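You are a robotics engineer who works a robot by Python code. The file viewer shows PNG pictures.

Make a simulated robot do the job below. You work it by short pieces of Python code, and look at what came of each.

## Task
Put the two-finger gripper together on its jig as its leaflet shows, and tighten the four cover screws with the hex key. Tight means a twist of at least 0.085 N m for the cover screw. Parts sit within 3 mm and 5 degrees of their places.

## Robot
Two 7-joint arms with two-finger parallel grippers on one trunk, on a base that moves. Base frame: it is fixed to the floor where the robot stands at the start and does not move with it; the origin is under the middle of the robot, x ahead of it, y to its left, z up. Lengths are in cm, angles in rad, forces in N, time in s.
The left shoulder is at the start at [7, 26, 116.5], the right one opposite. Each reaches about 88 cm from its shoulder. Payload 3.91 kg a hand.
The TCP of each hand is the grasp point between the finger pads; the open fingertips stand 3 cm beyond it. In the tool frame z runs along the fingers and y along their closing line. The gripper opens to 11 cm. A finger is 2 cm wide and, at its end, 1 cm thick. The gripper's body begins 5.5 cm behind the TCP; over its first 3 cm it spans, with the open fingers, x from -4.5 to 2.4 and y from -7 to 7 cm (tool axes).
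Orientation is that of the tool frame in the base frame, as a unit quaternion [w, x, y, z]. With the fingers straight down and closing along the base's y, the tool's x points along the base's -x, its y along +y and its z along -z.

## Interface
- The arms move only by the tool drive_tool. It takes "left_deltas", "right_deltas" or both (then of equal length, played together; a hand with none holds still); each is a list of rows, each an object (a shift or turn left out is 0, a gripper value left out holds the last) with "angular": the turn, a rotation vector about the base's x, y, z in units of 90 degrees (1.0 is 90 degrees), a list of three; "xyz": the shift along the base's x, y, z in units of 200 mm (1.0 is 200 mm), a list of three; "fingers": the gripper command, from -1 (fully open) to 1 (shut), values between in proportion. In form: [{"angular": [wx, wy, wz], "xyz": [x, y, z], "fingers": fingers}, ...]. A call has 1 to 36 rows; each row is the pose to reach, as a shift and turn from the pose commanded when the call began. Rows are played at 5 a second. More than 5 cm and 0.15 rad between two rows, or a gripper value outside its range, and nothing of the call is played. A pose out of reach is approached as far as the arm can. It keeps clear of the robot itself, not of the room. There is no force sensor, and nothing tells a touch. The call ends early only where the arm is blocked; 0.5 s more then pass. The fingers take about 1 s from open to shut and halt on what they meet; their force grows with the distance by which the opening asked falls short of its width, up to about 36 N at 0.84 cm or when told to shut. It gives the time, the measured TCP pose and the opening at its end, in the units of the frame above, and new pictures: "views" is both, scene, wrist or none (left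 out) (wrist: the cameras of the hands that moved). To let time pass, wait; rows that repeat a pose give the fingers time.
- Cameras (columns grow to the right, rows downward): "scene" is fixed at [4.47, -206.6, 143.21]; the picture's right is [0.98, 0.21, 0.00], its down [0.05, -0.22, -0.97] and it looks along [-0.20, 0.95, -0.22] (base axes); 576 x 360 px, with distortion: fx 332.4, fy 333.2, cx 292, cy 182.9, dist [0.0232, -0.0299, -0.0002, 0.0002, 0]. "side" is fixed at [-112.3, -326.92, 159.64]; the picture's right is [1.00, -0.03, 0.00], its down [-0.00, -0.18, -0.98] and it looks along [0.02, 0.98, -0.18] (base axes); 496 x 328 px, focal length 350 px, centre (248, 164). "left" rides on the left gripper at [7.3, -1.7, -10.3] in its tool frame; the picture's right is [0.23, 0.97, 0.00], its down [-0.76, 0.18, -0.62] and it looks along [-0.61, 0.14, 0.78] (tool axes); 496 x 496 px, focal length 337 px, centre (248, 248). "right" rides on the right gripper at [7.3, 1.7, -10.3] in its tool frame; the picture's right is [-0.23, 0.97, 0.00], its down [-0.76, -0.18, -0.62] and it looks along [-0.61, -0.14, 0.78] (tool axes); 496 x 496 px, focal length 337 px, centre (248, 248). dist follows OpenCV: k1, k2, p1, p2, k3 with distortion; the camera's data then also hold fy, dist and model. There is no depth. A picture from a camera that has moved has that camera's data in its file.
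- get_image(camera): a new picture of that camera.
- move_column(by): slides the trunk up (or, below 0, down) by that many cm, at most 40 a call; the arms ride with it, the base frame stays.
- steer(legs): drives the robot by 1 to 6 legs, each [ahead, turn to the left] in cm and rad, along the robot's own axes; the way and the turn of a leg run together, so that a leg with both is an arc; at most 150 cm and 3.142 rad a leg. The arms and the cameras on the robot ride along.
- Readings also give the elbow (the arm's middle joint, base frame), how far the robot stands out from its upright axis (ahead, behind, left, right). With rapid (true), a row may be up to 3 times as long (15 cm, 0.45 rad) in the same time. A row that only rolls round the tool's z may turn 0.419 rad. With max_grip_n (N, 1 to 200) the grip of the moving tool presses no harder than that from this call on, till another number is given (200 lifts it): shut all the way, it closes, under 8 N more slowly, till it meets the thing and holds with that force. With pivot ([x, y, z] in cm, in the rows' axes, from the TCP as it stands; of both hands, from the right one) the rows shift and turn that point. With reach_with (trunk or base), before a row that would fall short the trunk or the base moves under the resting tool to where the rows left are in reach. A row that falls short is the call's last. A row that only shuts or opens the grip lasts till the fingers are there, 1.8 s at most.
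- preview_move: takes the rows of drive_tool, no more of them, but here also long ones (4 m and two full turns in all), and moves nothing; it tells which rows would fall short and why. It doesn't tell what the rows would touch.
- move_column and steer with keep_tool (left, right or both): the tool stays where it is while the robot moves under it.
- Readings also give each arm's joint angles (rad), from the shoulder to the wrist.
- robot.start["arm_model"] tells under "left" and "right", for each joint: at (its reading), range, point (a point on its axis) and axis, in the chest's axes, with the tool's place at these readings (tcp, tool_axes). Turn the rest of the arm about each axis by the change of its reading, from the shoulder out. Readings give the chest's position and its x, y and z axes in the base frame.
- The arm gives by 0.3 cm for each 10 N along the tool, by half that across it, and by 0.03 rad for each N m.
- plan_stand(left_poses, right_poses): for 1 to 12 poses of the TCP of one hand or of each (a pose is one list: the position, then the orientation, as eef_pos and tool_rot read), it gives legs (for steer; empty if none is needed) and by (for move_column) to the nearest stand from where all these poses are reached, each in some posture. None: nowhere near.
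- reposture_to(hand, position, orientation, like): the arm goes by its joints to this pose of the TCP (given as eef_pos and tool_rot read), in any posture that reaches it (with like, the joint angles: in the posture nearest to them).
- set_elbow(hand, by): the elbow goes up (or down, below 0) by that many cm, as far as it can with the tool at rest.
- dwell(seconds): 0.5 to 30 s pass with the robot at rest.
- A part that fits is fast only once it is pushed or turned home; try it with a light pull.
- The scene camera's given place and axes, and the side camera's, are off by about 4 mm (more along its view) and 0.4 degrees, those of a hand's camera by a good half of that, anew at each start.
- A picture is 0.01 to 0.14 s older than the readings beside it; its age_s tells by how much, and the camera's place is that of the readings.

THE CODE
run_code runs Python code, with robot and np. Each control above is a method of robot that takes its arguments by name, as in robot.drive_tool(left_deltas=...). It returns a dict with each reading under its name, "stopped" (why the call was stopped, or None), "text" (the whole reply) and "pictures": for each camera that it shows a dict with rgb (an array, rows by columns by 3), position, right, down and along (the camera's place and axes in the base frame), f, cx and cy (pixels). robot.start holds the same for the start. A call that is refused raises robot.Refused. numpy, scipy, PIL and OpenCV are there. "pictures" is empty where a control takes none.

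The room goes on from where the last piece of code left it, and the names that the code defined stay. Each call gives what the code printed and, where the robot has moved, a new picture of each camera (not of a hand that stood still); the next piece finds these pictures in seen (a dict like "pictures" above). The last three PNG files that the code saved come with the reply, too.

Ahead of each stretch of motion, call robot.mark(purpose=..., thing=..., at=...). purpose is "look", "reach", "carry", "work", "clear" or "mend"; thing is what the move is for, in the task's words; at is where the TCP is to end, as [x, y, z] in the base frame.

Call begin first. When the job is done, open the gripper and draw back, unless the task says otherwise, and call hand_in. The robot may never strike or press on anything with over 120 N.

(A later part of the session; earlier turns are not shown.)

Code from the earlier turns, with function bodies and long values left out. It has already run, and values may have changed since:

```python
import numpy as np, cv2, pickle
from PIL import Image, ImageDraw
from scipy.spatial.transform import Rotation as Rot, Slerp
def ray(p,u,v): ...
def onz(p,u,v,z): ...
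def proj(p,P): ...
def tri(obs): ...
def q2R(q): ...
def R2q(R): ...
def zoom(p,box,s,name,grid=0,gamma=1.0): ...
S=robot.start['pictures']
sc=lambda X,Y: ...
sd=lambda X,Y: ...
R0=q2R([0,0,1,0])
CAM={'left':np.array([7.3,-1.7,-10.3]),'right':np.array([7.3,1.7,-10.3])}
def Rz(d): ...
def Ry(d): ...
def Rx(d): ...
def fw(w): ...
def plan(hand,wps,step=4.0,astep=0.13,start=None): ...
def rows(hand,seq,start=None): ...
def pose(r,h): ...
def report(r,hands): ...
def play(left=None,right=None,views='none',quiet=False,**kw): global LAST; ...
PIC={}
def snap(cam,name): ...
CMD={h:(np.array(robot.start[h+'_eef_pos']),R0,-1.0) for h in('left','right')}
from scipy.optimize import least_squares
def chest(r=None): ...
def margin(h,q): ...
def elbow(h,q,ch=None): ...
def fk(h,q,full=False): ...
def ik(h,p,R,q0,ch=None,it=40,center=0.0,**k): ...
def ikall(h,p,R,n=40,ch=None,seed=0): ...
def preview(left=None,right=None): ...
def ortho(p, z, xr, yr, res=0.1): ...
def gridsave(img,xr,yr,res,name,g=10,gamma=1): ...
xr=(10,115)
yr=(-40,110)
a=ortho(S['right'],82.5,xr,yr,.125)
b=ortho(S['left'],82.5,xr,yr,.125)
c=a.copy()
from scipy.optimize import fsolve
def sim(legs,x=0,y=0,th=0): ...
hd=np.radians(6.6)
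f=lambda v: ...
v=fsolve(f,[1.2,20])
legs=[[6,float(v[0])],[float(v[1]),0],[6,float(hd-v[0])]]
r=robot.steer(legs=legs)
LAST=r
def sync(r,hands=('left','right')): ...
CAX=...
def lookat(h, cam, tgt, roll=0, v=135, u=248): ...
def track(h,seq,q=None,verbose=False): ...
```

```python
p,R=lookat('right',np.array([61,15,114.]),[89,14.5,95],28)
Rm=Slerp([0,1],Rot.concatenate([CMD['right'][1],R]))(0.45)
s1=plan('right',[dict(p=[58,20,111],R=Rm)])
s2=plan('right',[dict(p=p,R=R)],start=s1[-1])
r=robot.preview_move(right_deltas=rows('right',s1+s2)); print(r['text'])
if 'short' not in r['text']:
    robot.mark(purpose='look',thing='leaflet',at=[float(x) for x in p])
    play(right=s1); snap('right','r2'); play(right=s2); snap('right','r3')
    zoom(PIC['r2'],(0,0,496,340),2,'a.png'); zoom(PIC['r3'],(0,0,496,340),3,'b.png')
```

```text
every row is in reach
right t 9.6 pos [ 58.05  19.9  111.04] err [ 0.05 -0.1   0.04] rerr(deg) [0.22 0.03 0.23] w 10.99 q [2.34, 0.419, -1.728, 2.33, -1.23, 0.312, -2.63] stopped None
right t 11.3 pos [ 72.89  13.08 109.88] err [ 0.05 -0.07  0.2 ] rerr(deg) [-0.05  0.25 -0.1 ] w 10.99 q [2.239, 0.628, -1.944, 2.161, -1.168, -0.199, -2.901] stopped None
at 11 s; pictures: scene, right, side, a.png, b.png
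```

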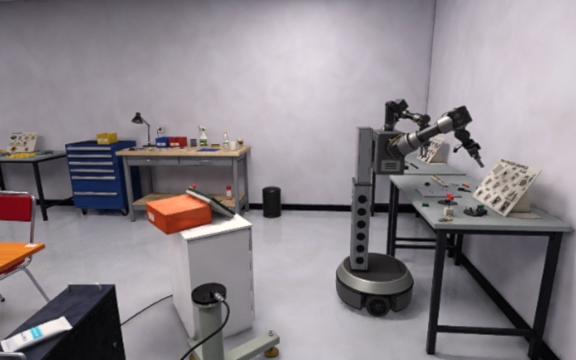

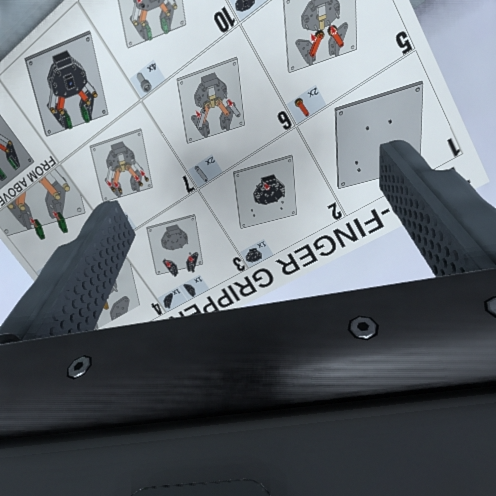

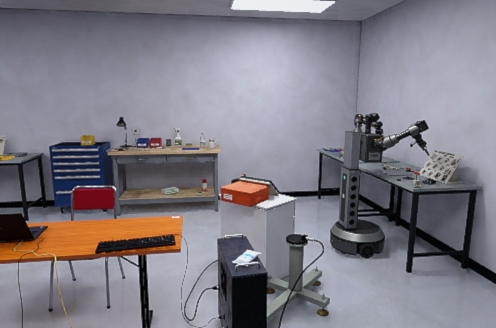

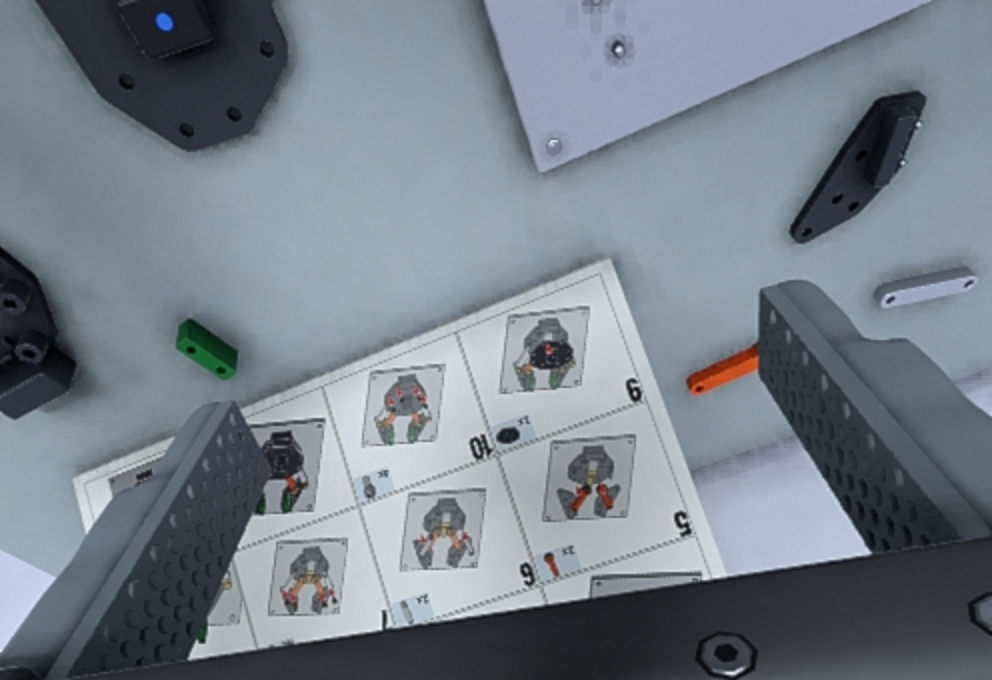

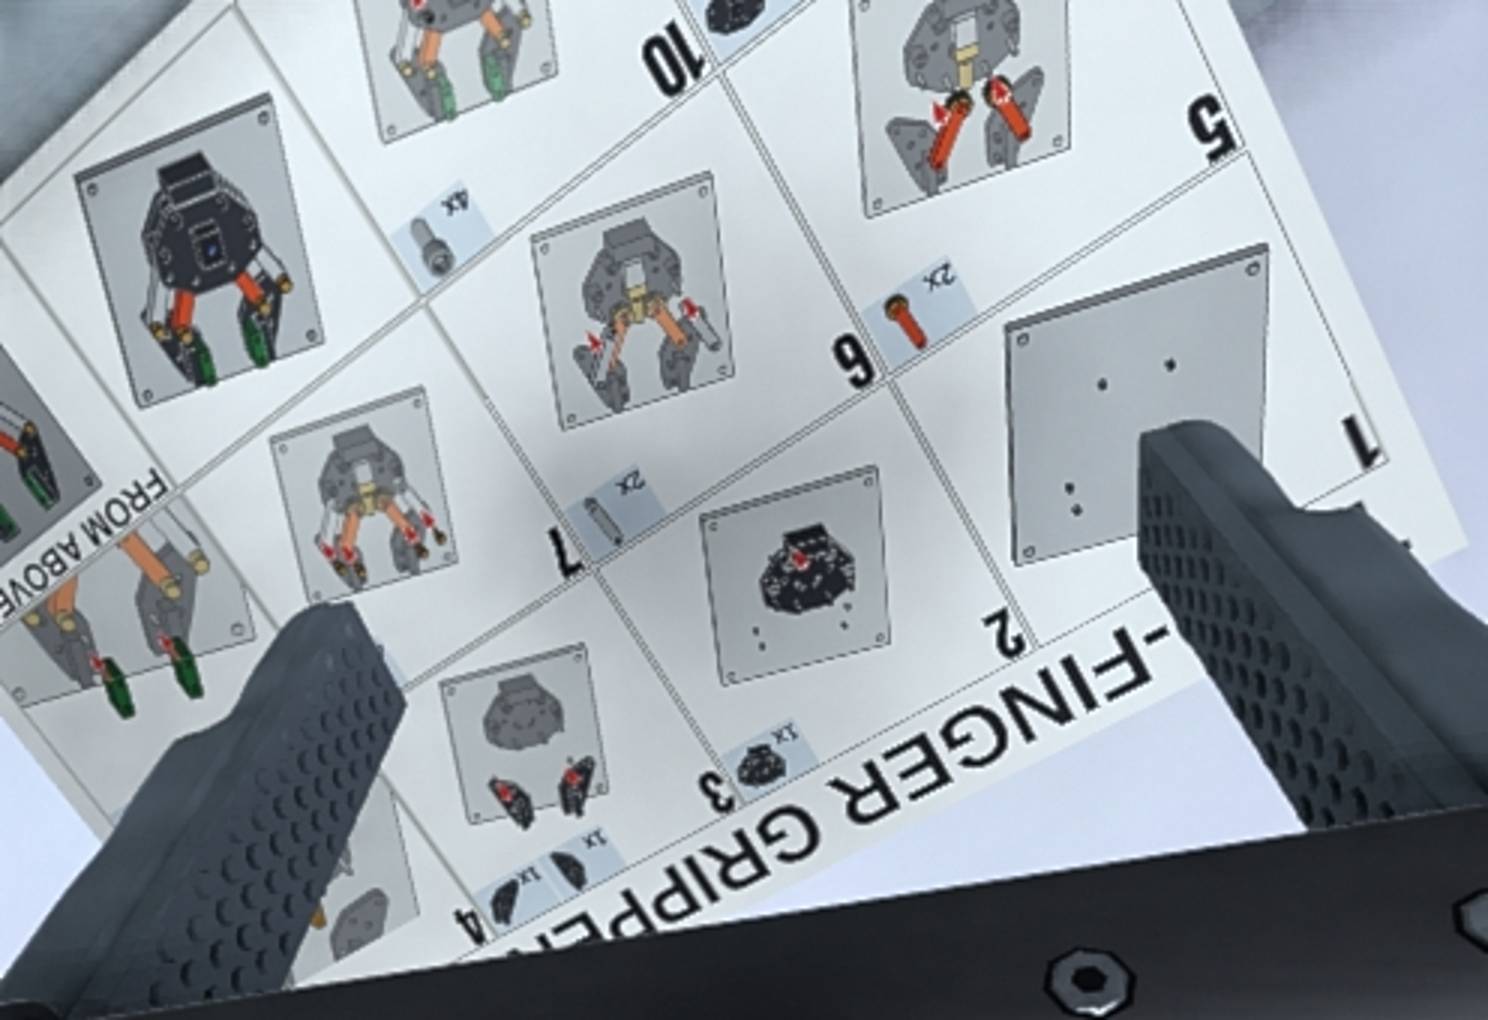

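```python
def Z(X,Y,s,x0=0,y0=0): return (x0+(X+.5)/s-.5,y0+(Y+.5)/s-.5)
pts=[]
for a,b in [((1248,152),(693,540)),((718,72),(494,457)),((886,378),(541,590)),((424,302),(357,507)),((235,5),(324,385))]:
    P,e=tri([(PIC['r3'],*Z(*a,3)),(PIC['r2'],*Z(*b,2))]); print(P,e); pts.append(P)
pts=np.array(pts); c=pts.mean(0); n=np.linalg.svd(pts-c)[2][2]; n*=np.sign(n[2]); print(c,n)
eu=np.cross([0,0,1],n); eu/=np.linalg.norm(eu); ev=np.cross(n,eu); print(eu,ev)
LF=(c,eu,ev,n)
def rect(p,ur,vr,res):
    c,eu,ev,n=LF
    us=np.arange(ur[0],ur[1],res); vs=np.arange(vr[1],vr[0],-res); U,V=np.meshgrid(us,vs)
    P=c+U[...,None]*eu+V[...,None]*ev
    uv=proj(p,P).astype(np.float32)
    return cv2.remap(p['rgb'],uv[...,0],uv[...,1],cv2.INTER_LANCZOS4)
def avg(cam,name,n=6):
    ps=[robot.get_image(camera=cam)['pictures'][cam] for i in range(n)]
    p=dict(ps[0]); p['rgb']=np.mean([q['rgb'] for q in ps],0).round().astype(np.uint8); PIC[name]=p; pickle.dump(p,open(name+'.pkl','wb'))
    print('noise',np.std([q['rgb'].astype(float) for q in ps],0).mean()); return p
avg('right','r3',4)
Image.fromarray(rect(PIC['r3'],(-18,26),(-12,22),0.03)).save('a.png')
Image.fromarray(rect(PIC['r2'],(-18,26),(-12,10),0.03)).save('b.png')
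```

```text
[83.96 27.81 99.35] [0.22328134626341886, 0.22328134626342483]
[80.5  17.73 92.15] [0.07672475563200669, 0.07672475563201178]
[84.89 18.27 99.37] [0.32221117156331675, 0.32221117156330253]
[81.19  8.4  92.5 ] [0.008303798760546406, 0.008303798760543392]
[78.19  7.62 83.85] [0.07766297786858527, 0.07766297786857677]
[81.75 15.97 93.44] [-0.91 -0.04  0.42]
[ 0.05 -1.    0.  ] [0.42 0.02 0.91]
noise 5.142276747890243
at 11 s; pictures: a.png, b.png
```

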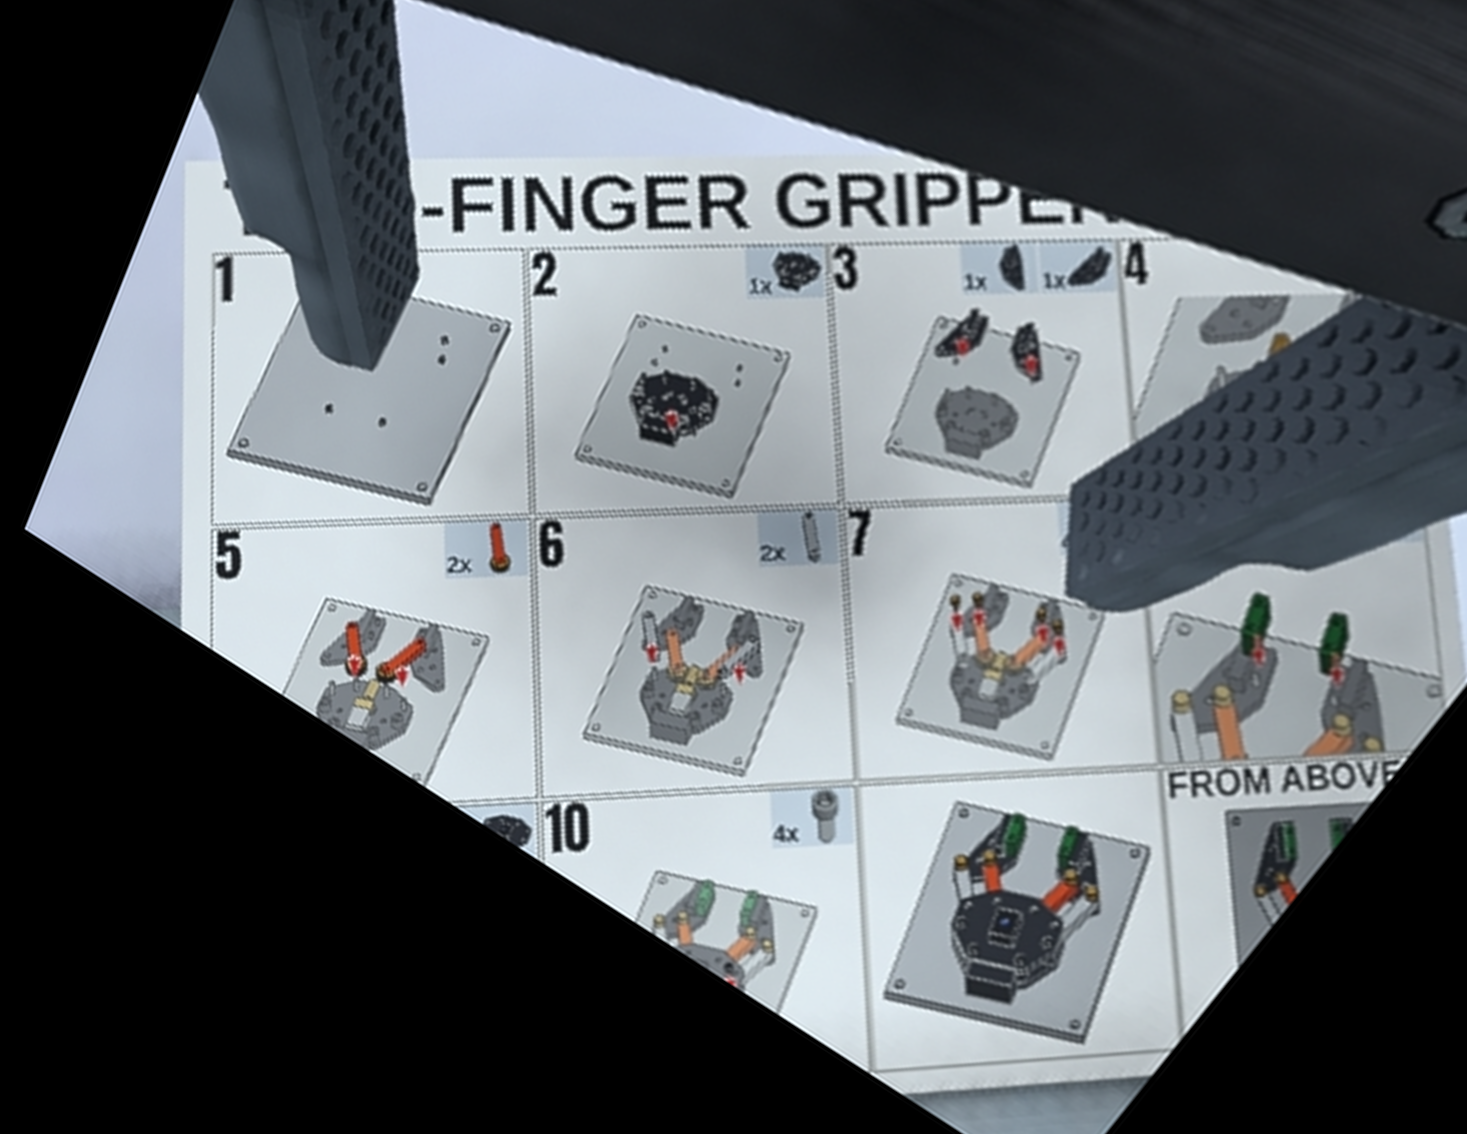

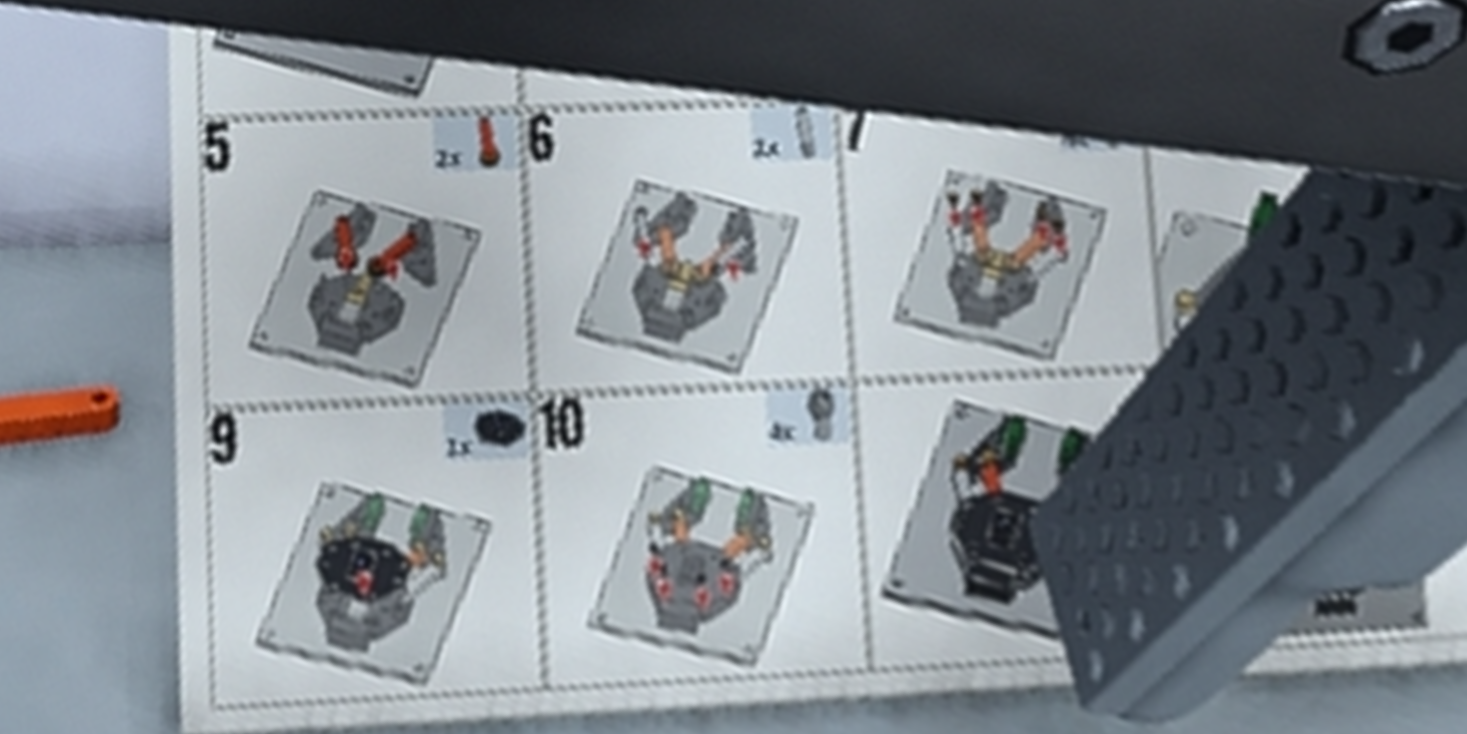

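```python
# grid intersections (col,row) in r3 and r2
obs=[('r3',3,(1248,152),(0,1)),('r3',3,(1386,460),(0,0)),('r3',3,(718,72),(1,2)),('r3',3,(886,378),(1,1)),('r3',3,(1036,648),(1,0)),('r3',3,(424,302),(2,2)),('r3',3,(235,5),(2,3)),('r3',3,(595,563),(2,1)),('r3',3,(177,495),(3,2)),('r3',3,(3,228),(3,3)),
('r2',2,(494,457),(1,2)),('r2',2,(357,507),(2,2)),('r2',2,(324,385),(2,3)),('r2',2,(457,332),(1,3)),('r2',2,(602,274),(0,3)),('r2',2,(647,403),(0,2))]
def lf(x):
    n=(Rz(x[3])*Ry(x[4])).apply([-1,0,0]); eu=Rz(x[3]).apply([0,-1,0]); ev=np.cross(n,eu); return x[:3],eu,ev,n
def res(x):
    c,eu,ev,n=lf(x); return np.concatenate([proj(PIC[k],c+eu*x[5]*g[0]-ev*x[6]*g[1])-Z(*a,s) for k,s,a,g in obs])
s=least_squares(res,[90,28,108,6,28,9.5,8.5]); print(s.x,np.abs(s.fun).max())
LF=lf(s.x); cw,chh=s.x[5:]
def lp(cc,rr): return LF[0]+LF[1]*cw*cc-LF[2]*chh*rr
def ldist(P): return (np.array(P)-LF[0])@LF[3]
for nm,t,d in [('A',lp(3.45,1.0),21),('B',lp(3.15,2.45),19)]:
  for roll in (25,35,50):
    for up in (0,4):
      cam=t+LF[3]*d+LF[2]*up
      p,R=lookat('right',cam,t,roll,v=135)
      tips=[p+R.apply([0,sg*6,3]) for sg in(-1,1)]
      print(nm,roll,up,cam,p,[round(ldist(x),1) for x in tips],[round(x[2],1) for x in tips],track('right',plan('right',[dict(p=p,R=R)])))
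```

```text
[ 88.61  28.51 106.1    5.92  29.38   9.84   8.49] 2.5065376758189
A 25 0 [ 69.76  -7.59 109.  ] [ 82.08  -7.8  105.76] [np.float64(5.5), np.float64(6.4)] [np.float64(102.2), np.float64(104.9)] (array([ 2.4 ,  0.67, -2.55,  2.09, -0.88, -0.46, -2.98]), np.float64(0.020000000000000018), np.float64(12.677702680218506))
A 25 4 [ 71.72  -7.39 112.49] [ 83.22  -7.68 107.02] [np.float64(5.6), np.float64(6.0)] [np.float64(103.2), np.float64(105.8)] (array([ 2.43,  0.63, -2.55,  1.97, -0.86, -0.19, -2.98]), np.float64(0.020000000000000018), np.float64(13.751584621532391))
A 35 0 [ 69.76  -7.59 109.  ] [ 81.99  -8.34 105.5 ] [np.float64(5.5), np.float64(6.4)] [np.float64(101.1), np.float64(105.6)] (array([ 2.42,  0.76, -2.55,  2.03, -0.78, -0.36, -2.98]), np.float64(0.020000000000000018), np.float64(11.575750975771038))
A 35 4 [ 71.72  -7.39 112.49] [ 83.07  -8.23 106.78] [np.float64(5.8), np.float64(5.9)] [np.float64(102.3), np.float64(106.4)] (array([ 2.43,  0.72, -2.55,  1.9 , -0.78, -0.09, -2.98]), np.float64(0.020000000000000018), np.float64(11.89592324001053))
A 50 0 [ 69.76  -7.59 109.  ] [ 81.76  -9.04 104.96] [np.float64(5.5), np.float64(6.4)] [np.float64(99.6), np.float64(106.4)] (array([ 2.42,  0.9 , -2.55,  1.95, -0.64, -0.24, -2.98]), np.float64(0.020000000000000018), np.float64(9.439379377358735))
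A 50 4 [ 71.72  -7.39 112.49] [ 82.75  -8.94 106.31] [np.float64(6.1), np.float64(5.7)] [np.float64(100.9), np.float64(107.1)] (array([ 2.42,  0.85, -2.55,  1.8 , -0.66,  0.03, -2.98]), np.float64(0.020000000000000018), np.float64(8.629311114109495))
B 25 0 [65.18 -5.1  97.29] [77.5  -5.31 94.05] [np.float64(3.5), np.float64(4.4)] [np.float64(90.5), np.float64(93.2)] (array([ 2.15,  0.66, -2.55,  2.2 , -0.86, -0.74, -2.98]), np.float64(0.020000000000000018), np.float64(10.513682146824268))
B 25 4 [ 67.13  -4.9  100.77] [78.53 -5.2  95.08] [np.float64(3.6), np.float64(4.0)] [np.float64(91.2), np.float64(93.8)] (array([ 2.21,  0.63, -2.55,  2.09, -0.84, -0.42, -2.98]), np.float64(0.020000000000000018), np.float64(11.280238149386214))
B 35 0 [65.18 -5.1  97.29] [77.41 -5.85 93.78] [np.float64(3.5), np.float64(4.4)] [np.float64(89.4), np.float64(93.9)] (array([ 2.17,  0.75, -2.55,  2.16, -0.75, -0.66, -2.98]), np.float64(0.020000000000000018), np.float64(10.240217212189094))
B 35 4 [ 67.13  -4.9  100.77] [78.38 -5.75 94.85] [np.float64(3.9), np.float64(3.8)] [np.float64(90.3), np.float64(94.4)] (array([ 2.22,  0.72, -2.55,  2.04, -0.75, -0.34, -2.98]), np.float64(0.020000000000000018), np.float64(10.114433786335495))
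B 50 0 [65.18 -5.1  97.29] [77.18 -6.55 93.24] [np.float64(3.5), np.float64(4.4)] [np.float64(87.9), np.float64(94.7)] (array([ 2.17,  0.89, -2.55,  2.1 , -0.58, -0.54, -2.98]), np.float64(0.020000000000000018), np.float64(9.422905143031203))
B 50 4 [ 67.13  -4.9  100.77] [78.05 -6.46 94.39] [np.float64(4.2), np.float64(3.6)] [np.float64(89.0), np.float64(95.1)] (array([ 2.21,  0.87, -2.55,  1.97, -0.61, -0.23, -2.98]), np.float64(0.020000000000000018), np.float64(7.95428082625664))
at 11 s; pictures: none, as the robot has not moved
```

```python
t=lp(3.5,1.5)
for roll in (80,90,100):
  for up,side in ((0,0),(4,0),(4,-5),(7,-5)):
      cam=t+LF[3]*23.5+LF[2]*up+LF[1]*side
      p,R=lookat('right',cam,t,roll,v=82,u=240)
      tips=[p+R.apply([0,sg*6,3]) for sg in(-1,1)]
      pc={'position':cam,'right':R.apply(CAX['right'][0]),'down':R.apply(CAX['right'][1]),'along':R.apply(CAX['right'][2]),'f':337.2,'cx':248,'cy':248}
      print(roll,up,side,cam,p,np.array([ldist(x) for x in tips]),np.array([x[2] for x in tips]),track('right',plan('right',[dict(p=p,R=R)])))
      print('     ',[proj(pc,lp(a,b)).round() for a,b in((3,0),(4,0),(3,3),(4,3))])
```

```text
80 0 0 [ 65.58  -8.52 106.53] [ 76.78 -12.36 101.84] [8.49 9.32] [ 95.36 105.34] (array([ 2.42,  1.3 , -2.55,  2.05, -0.49, -0.33, -2.98]), np.float64(0.020000000000000018), np.float64(4.598612748105481))
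      [array([463.,  36.]), array([401., 192.]), array([ 17., -71.]), array([ 34., 125.])]
80 4 0 [ 67.53  -8.32 110.01] [ 77.8  -12.26 103.59] [9.43 8.41] [ 97.17 106.23] (array([ 2.46,  1.24, -2.55,  1.94, -0.57, -0.12, -2.98]), np.float64(0.020000000000000018), np.float64(1.991292757949539))
      [array([480.,  31.]), array([410., 200.]), array([ 45., -53.]), array([ 55., 121.])]
80 4 -5 [ 67.01  -3.35 110.01] [ 76.01  -9.84 103.76] [11.12  9.39] [ 97.33 106.49] (array([ 2.04,  1.31, -1.96,  2.11, -0.87, -0.47, -2.75]), np.float64(0.15349757126079666), np.float64(0.0038473464876412535))
      [array([483.,  -7.]), array([419., 170.]), array([ 31., -21.]), array([ 78., 141.])]
80 7 -5 [ 68.48  -3.2  112.63] [ 76.54  -9.74 105.25] [12.1   9.07] [ 98.96 107.34] (array([ 2.14,  1.23, -1.99,  2.03, -1.01, -0.32, -2.64]), np.float64(0.15701631849086573), np.float64(0.0036351225574307116))
      [array([484., -15.]), array([424., 170.]), array([52., -8.]), array([ 95., 140.])]
90 0 0 [ 65.58  -8.52 106.53] [ 76.36 -12.54 101.07] [8.49 9.32] [ 94.41 104.96] (array([ 2.38,  1.39, -2.55,  2.03, -0.37, -0.3 , -2.98]), np.float64(0.020000000000000018), np.float64(2.832912631525391))
      [array([464., -12.]), array([422., 163.]), array([  9., -20.]), array([ 53., 160.])]
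90 4 0 [ 67.53  -8.32 110.01] [ 77.26 -12.44 102.9 ] [9.62 8.48] [ 96.32 105.89] (array([ 2.34,  1.37, -2.4 ,  1.94, -0.55, -0.13, -2.98]), np.float64(0.020000000000000018), np.float64(0.008988578382232342))
      [array([481., -20.]), array([433., 169.]), array([37., -9.]), array([ 72., 154.])]
90 4 -5 [ 67.01  -3.35 110.01] [ 75.45  -9.88 103.06] [11.07  9.7 ] [ 96.46 106.14] (array([ 1.97,  1.35, -1.91,  2.15, -0.83, -0.53, -2.62]), np.float64(0.16143210006471564), np.float64(0.0034739848781455856))
      [array([478., -60.]), array([438., 136.]), array([28., 24.]), array([ 95., 169.])]
90 7 -5 [ 68.48  -3.2  112.63] [ 75.91  -9.75 104.63] [12.15  9.45] [ 98.18 107.03] (array([ 2.09,  1.27, -1.95,  2.08, -0.99, -0.39, -2.48]), np.float64(0.16573486446024077), np.float64(0.0032649468397514736))
      [array([478., -70.]), array([443., 136.]), array([49., 32.]), array([111., 164.])]
100 0 0 [ 65.58  -8.52 106.53] [ 75.93 -12.56 100.3 ] [8.49 9.32] [ 93.59 104.41] (array([ 2.31,  1.47, -2.55,  2.03, -0.23, -0.29, -2.98]), np.float64(0.020000000000000018), np.float64(1.052098771049916))
      [array([456., -61.]), array([440., 128.]), array([ 9., 29.]), array([ 75., 191.])]
100 4 0 [ 67.53  -8.32 110.01] [ 76.7  -12.48 102.21] [9.77 8.59] [ 95.59 105.4 ] (array([ 2.01,  1.44, -2.03,  1.97, -0.59, -0.19, -2.87]), np.float64(0.09977672929661807), np.float64(0.00789230522551817))
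      [array([473., -74.]), array([453., 132.]), array([35., 34.]), array([ 91., 181.])]
100 4 -5 [ 67.01  -3.35 110.01] [ 74.91  -9.77 102.36] [10.95 10.01] [ 95.73 105.65] (array([ 1.9 ,  1.37, -1.88,  2.18, -0.78, -0.6 , -2.48]), np.float64(0.1719311754032793), np.float64(0.0030586103623490156))
      [array([ 464., -115.]), array([453.,  98.]), array([33., 66.]), array([115., 192.])]
100 7 -5 [ 68.48  -3.2  112.63] [ 75.3   -9.62 103.99] [12.12  9.85] [ 97.51 106.58] (array([ 2.04,  1.29, -1.92,  2.13, -0.97, -0.46, -2.31]), np.float64(0.17735915591392537), np.float64(0.002845306069056979))
      [array([ 462., -125.]), array([458.,  96.]), array([53., 70.]), array([129., 185.])]
at 11 s; pictures: none, as the robot has not moved
```

```python
cam=t+LF[3]*23.5+LF[2]*4+LF[1]*-5
p,R=lookat('right',cam,t,80,v=98,u=232)
s=plan('right',[dict(p=p,R=R)])
r=robot.preview_move(right_deltas=rows('right',s)); print(r['text'],p)
if 'short' not in r['text']:
    robot.mark(purpose='look',thing='leaflet',at=[float(x) for x in p])
    play(right=s); avg('right','r4',6)
    Image.fromarray(rect(PIC['r4'],(18,41),(-27,2),0.022)).save('a.png')
```

```text
every row is in reach [ 76.36  -9.38 103.82]
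right t 13.3 pos [ 76.43  -9.53 103.65] err [ 0.07 -0.15 -0.17] rerr(deg) [ 0.08 -0.28  0.3 ] w 10.99 q [2.016, 1.333, -1.951, 2.1, -0.801, -0.443, -2.827] stopped None
noise 3.7089575290882304
at 13 s; pictures: scene, right, side, a.png
```

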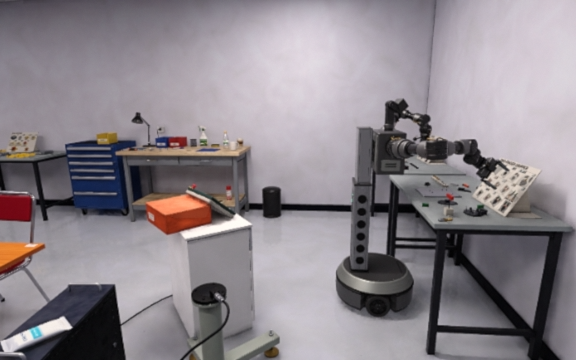

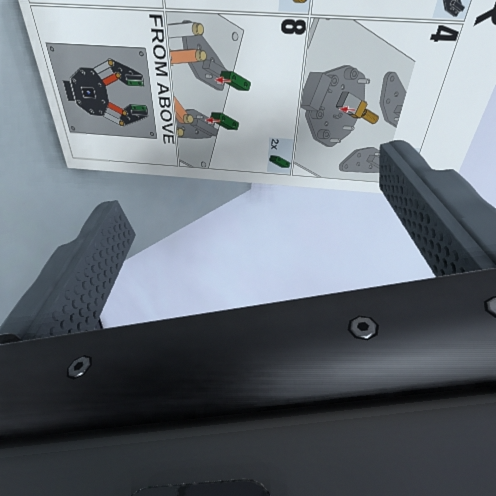

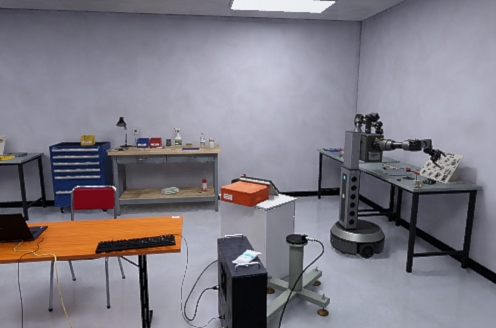

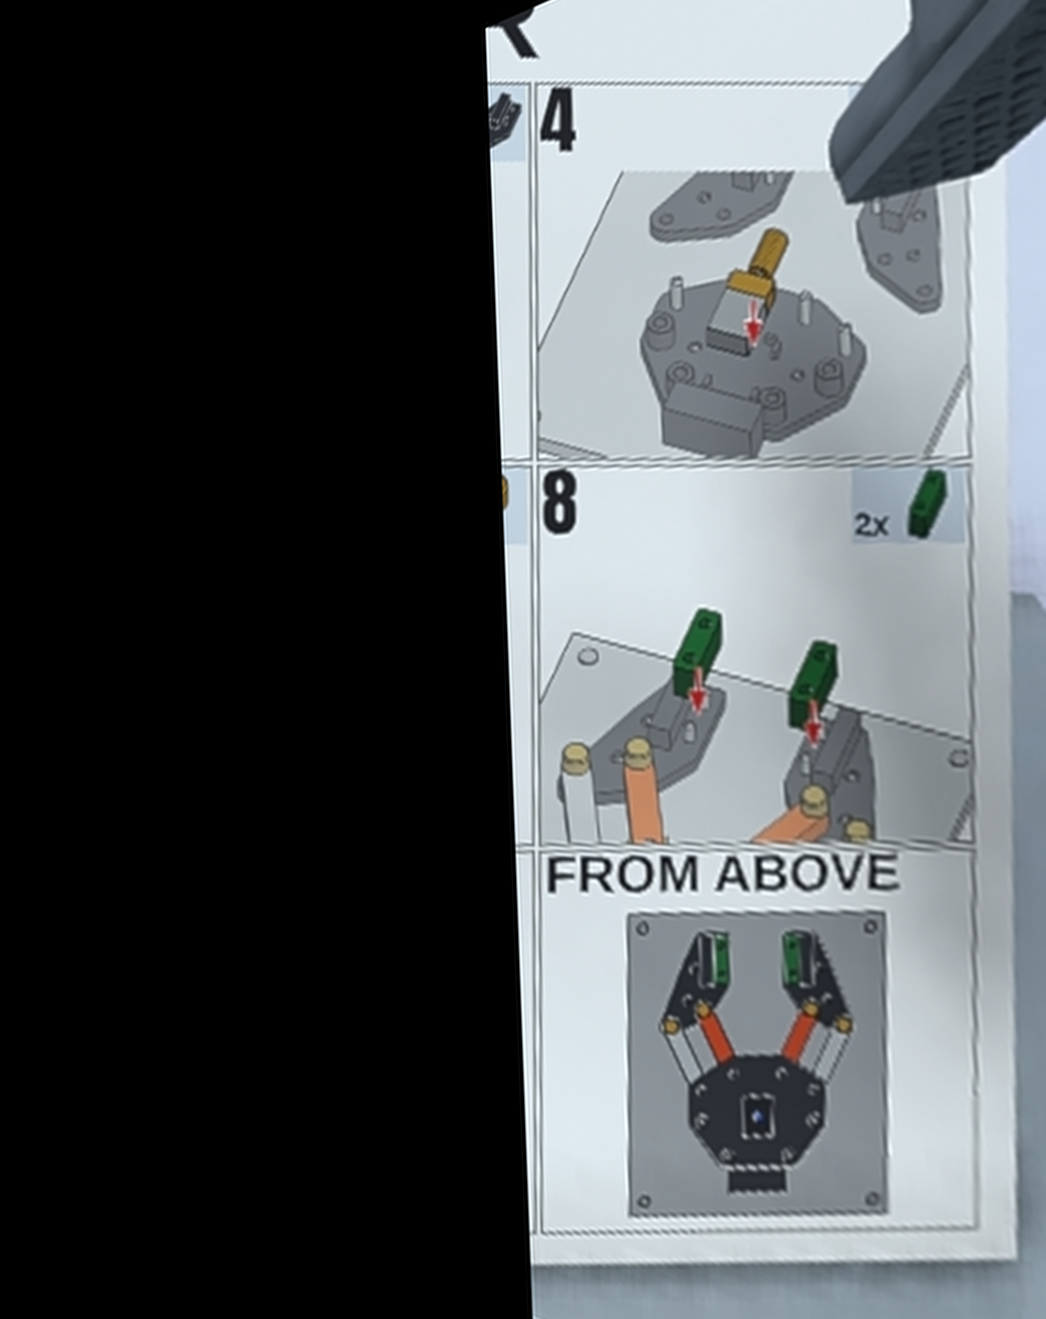

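```python
avg('right','r4',12)
a=rect(PIC['r4'],(30,39.5),(-8.6,-1.5),0.011); b=rect(PIC['r4'],(31,38.5),(-25.3,-18.2),0.011)
h=min(a.shape[0],b.shape[0]); Image.fromarray((255*(np.hstack([a[:h],b[:h]])/255.)**0.75).astype(np.uint8)).save('a.png')
a=rect(PIC['r3'],(1,29),(-17,-9),0.018); Image.fromarray(a).save('b.png')
a=rect(PIC['r3'],(11,29),(-8.3,0),0.014); b=rect(PIC['r3'],(20,29),(-25.3,-17),0.014);h=min(a.shape[0],b.shape[0]); Image.fromarray((255*(np.hstack([a[:h],b[:h]])/255.)**0.75).astype(np.uint8)).save('c.png')
```

```text
noise 5.515965333591336
at 13 s; pictures: a.png, b.png, c.png
```

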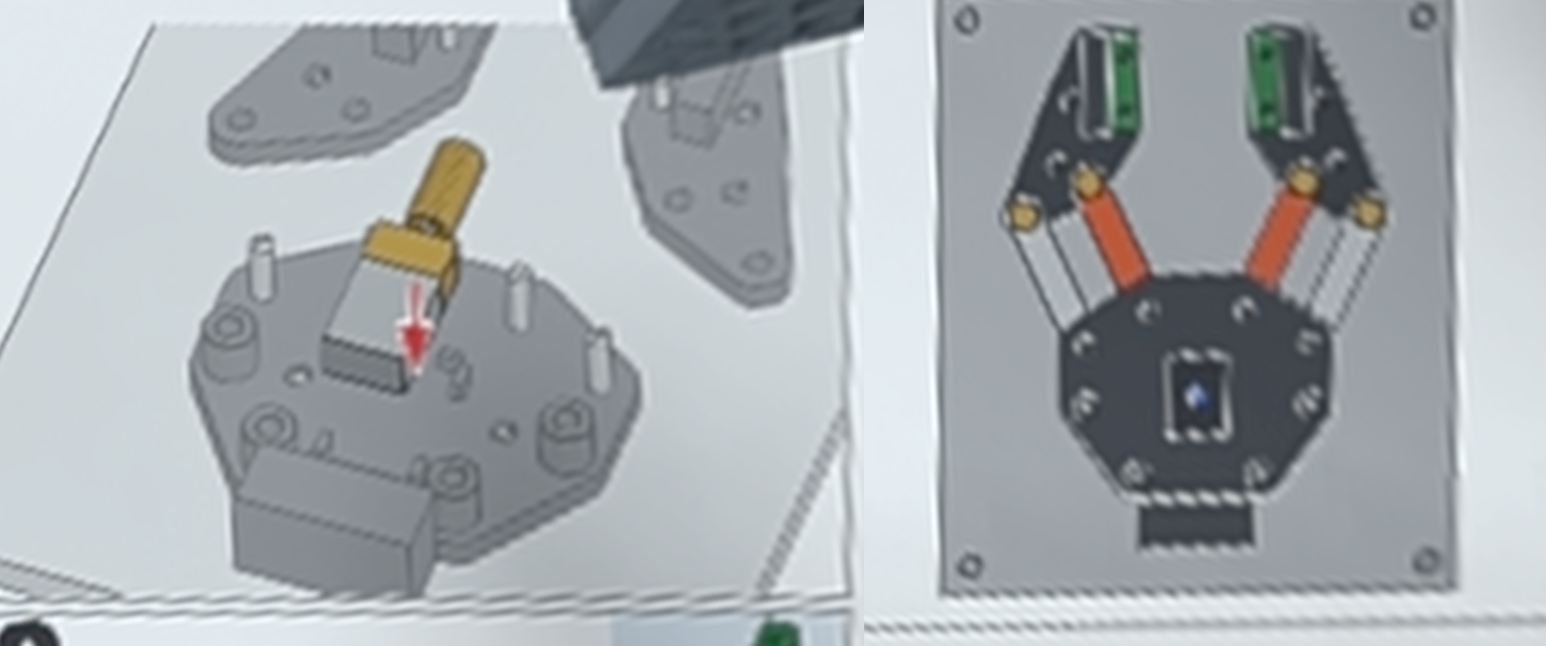

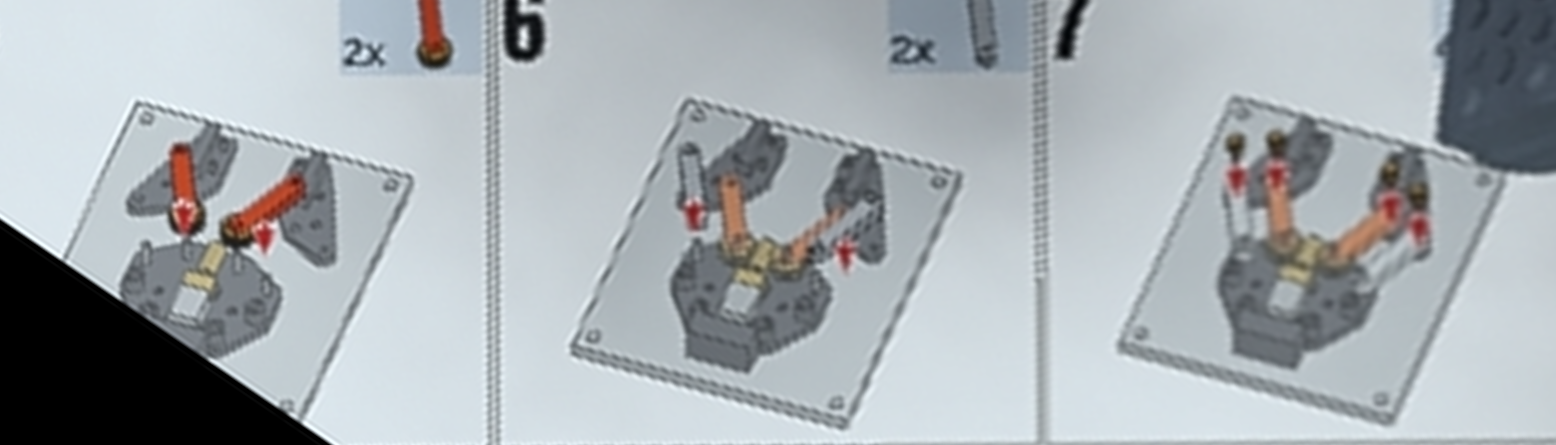

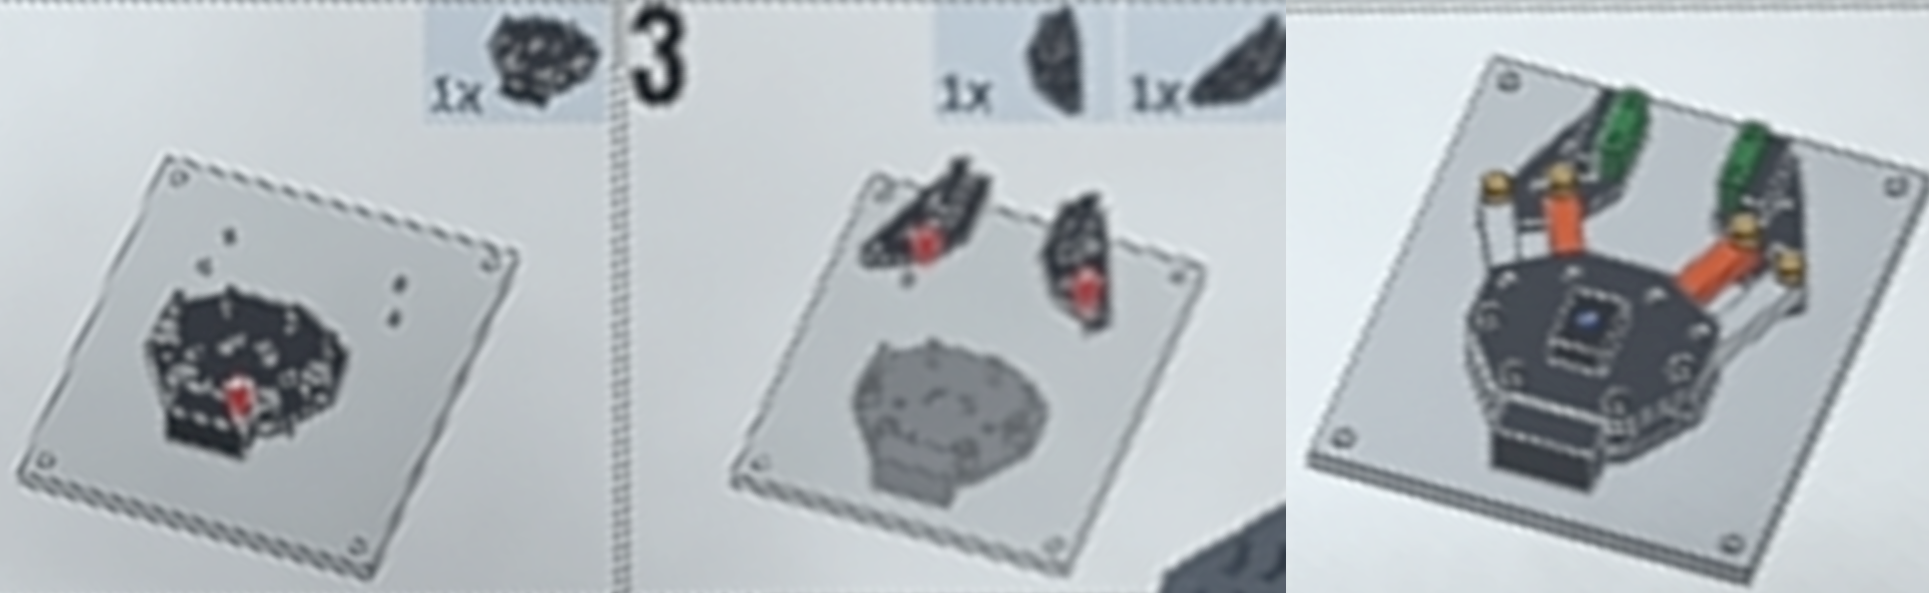

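```python
xr=(35,95);yr=(-25,65)
gridsave(ortho(PIC['r2'],82.5,xr,yr,.075),xr,yr,.075,'a.png',5,0.7)
zoom(PIC['r1'],(80,10,350,280),4,'b.png',20)
```

```text
at 13 s; pictures: a.png, b.png
```

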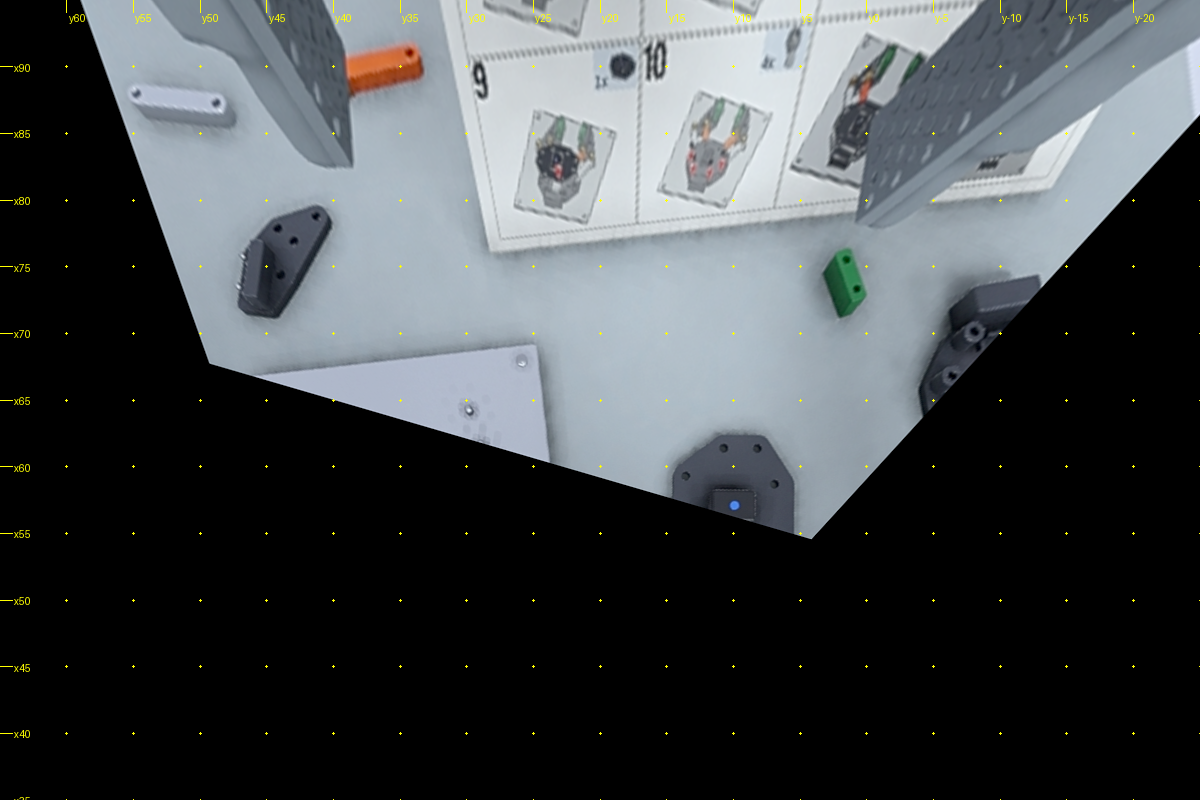

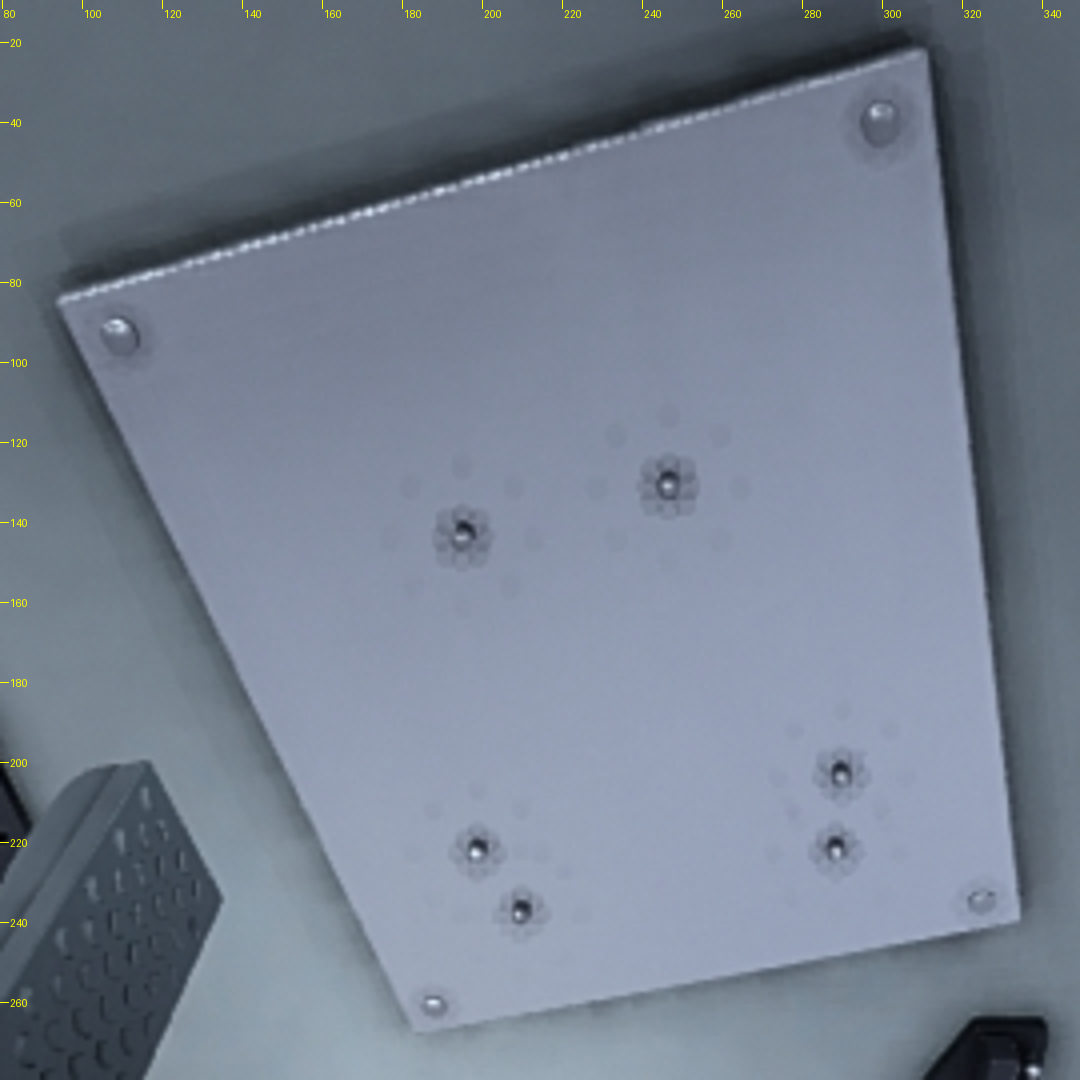

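```python
def Rd(yaw): return Rz(yaw)*R0
def yawof(R):
    x=R.apply([-1,0,0]); return np.degrees(np.arctan2(x[1],x[0]))
print(yawof(CMD['right'][1]))
s1=plan('right',[dict(p=[69,-9,101],R=Rd(-150))],astep=0.145)
s2=plan('right',[dict(p=[70.5,-10,98],rv=[0,0,np.radians(-110)],w=8.5),dict(p=[71,-10,93],rv=[0,0,np.radians(-90)])],start=s1[-1],astep=0.145)
print(len(s1),len(s2)); print(track('right',s1+s2))
sp=s1+[s2[i] for i in range(3,len(s2),4)]+[s2[-1]]
print(robot.preview_move(right_deltas=rows('right',sp))['text'])
print([r['angular'] for r in rows('right',sp)][-8:])
```

```text
-72.5103109514443
12 25
(array([ 2.03,  0.9 , -2.25,  1.69, -1.23,  0.24,  2.24]), np.float64(0.17907241493135895), np.float64(0.0018757023975388876))
right hand would fall short: row 16, 17, 18, 19 (row 16: joint 7 at its end (1 is at the shoulder); short by 0.6 cm and 2.461 rad; another posture of the arm reaches the last pose; with reach_with the robot looks for a place from which the rows are in reach)
[[0.3371848920872819, 0.5435957012339172, -0.8469952500026514], [0.5095723041543767, 0.4665274548598659, -1.1624836640087817], [0.6850930658386678, 0.3454754019411688, -1.469606420621576], [0.8626754767597477, 0.16841207477623676, -1.7622610184810124], [-0.7810030873048049, 0.06822690270005129, 1.5223455796828125], [-0.651483218878602, 0.25473925703826406, 1.2043788016191326], [-0.5090695690136359, 0.39373540716364486, 0.876639782446592], [-0.47189420604976356, 0.42208152903401663, 0.7937156099192146]]
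at 13 s; pictures: scene, side
```

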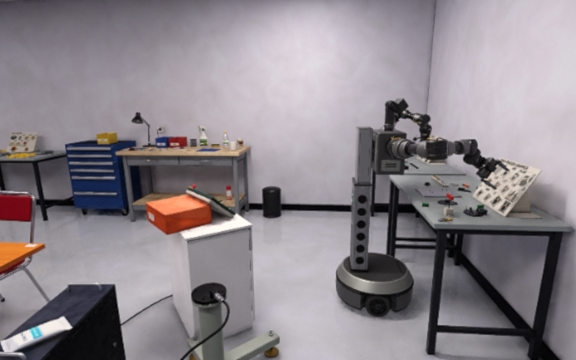

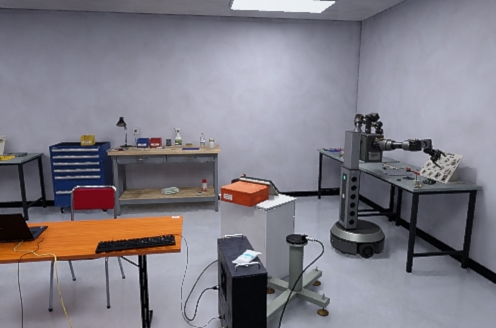

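```python
lib6=r'''
def Rd(yaw): return Rz(yaw)*R0
def yawof(R):
    x=R.apply([-1,0,0]); return np.degrees(np.arctan2(x[1],x[0]))
def rows(hand,seq,start=None):
    p0,Rr,_=start if start is not None else CMD[hand]
    out=[];prev=np.zeros(3)
    for p,R,f in seq:
        rv=(R*Rr.inv()).as_rotvec(); a=np.linalg.norm(rv)
        if a>1e-6:
            rv=min([rv/a*(a+2*np.pi*k) for k in(-1,0,1)],key=lambda v:np.linalg.norm(v-prev))
        prev=rv
        out.append({'xyz':[float(x) for x in (p-p0)/20.],'angular':[float(x) for x in rv/(np.pi/2)],'fingers':float(f)})
    return out
def mark(purpose,thing,at): robot.mark(purpose=purpose,thing=thing,at=[float(x) for x in at])
def check(left=None,right=None):
    a={}
    for h,s in (('left',left),('right',right)):
        if s:
            k=int(np.ceil(len(s)/34)); rr=rows(h,s); a[h+'_deltas']=rr[k-1::k]+([rr[-1]] if len(rr)%k else [])
    t=robot.preview_move(**a)['text']; print(t); return 'short' not in t
'''
open('lib6.py','w').write(lib6); exec(lib6)
if check(right=s1+s2):
    mark('reach','base plate',[71,-10,86])
    play(right=s1); avg('right','r5',4); zoom(PIC['r5'],(0,0,496,340),3,'a.png',20,0.6)
```

```text
every row is in reach
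right t 16.1 pos [ 68.94  -9.04 101.12] err [-0.06 -0.04  0.12] rerr(deg) [ 0.06 -0.22  0.13] w 10.99 q [2.232, 0.902, -2.231, 1.787, -1.375, 0.354, -1.204] stopped None
noise 3.5493374919569143
at 16 s; pictures: scene, right, side, a.png
```

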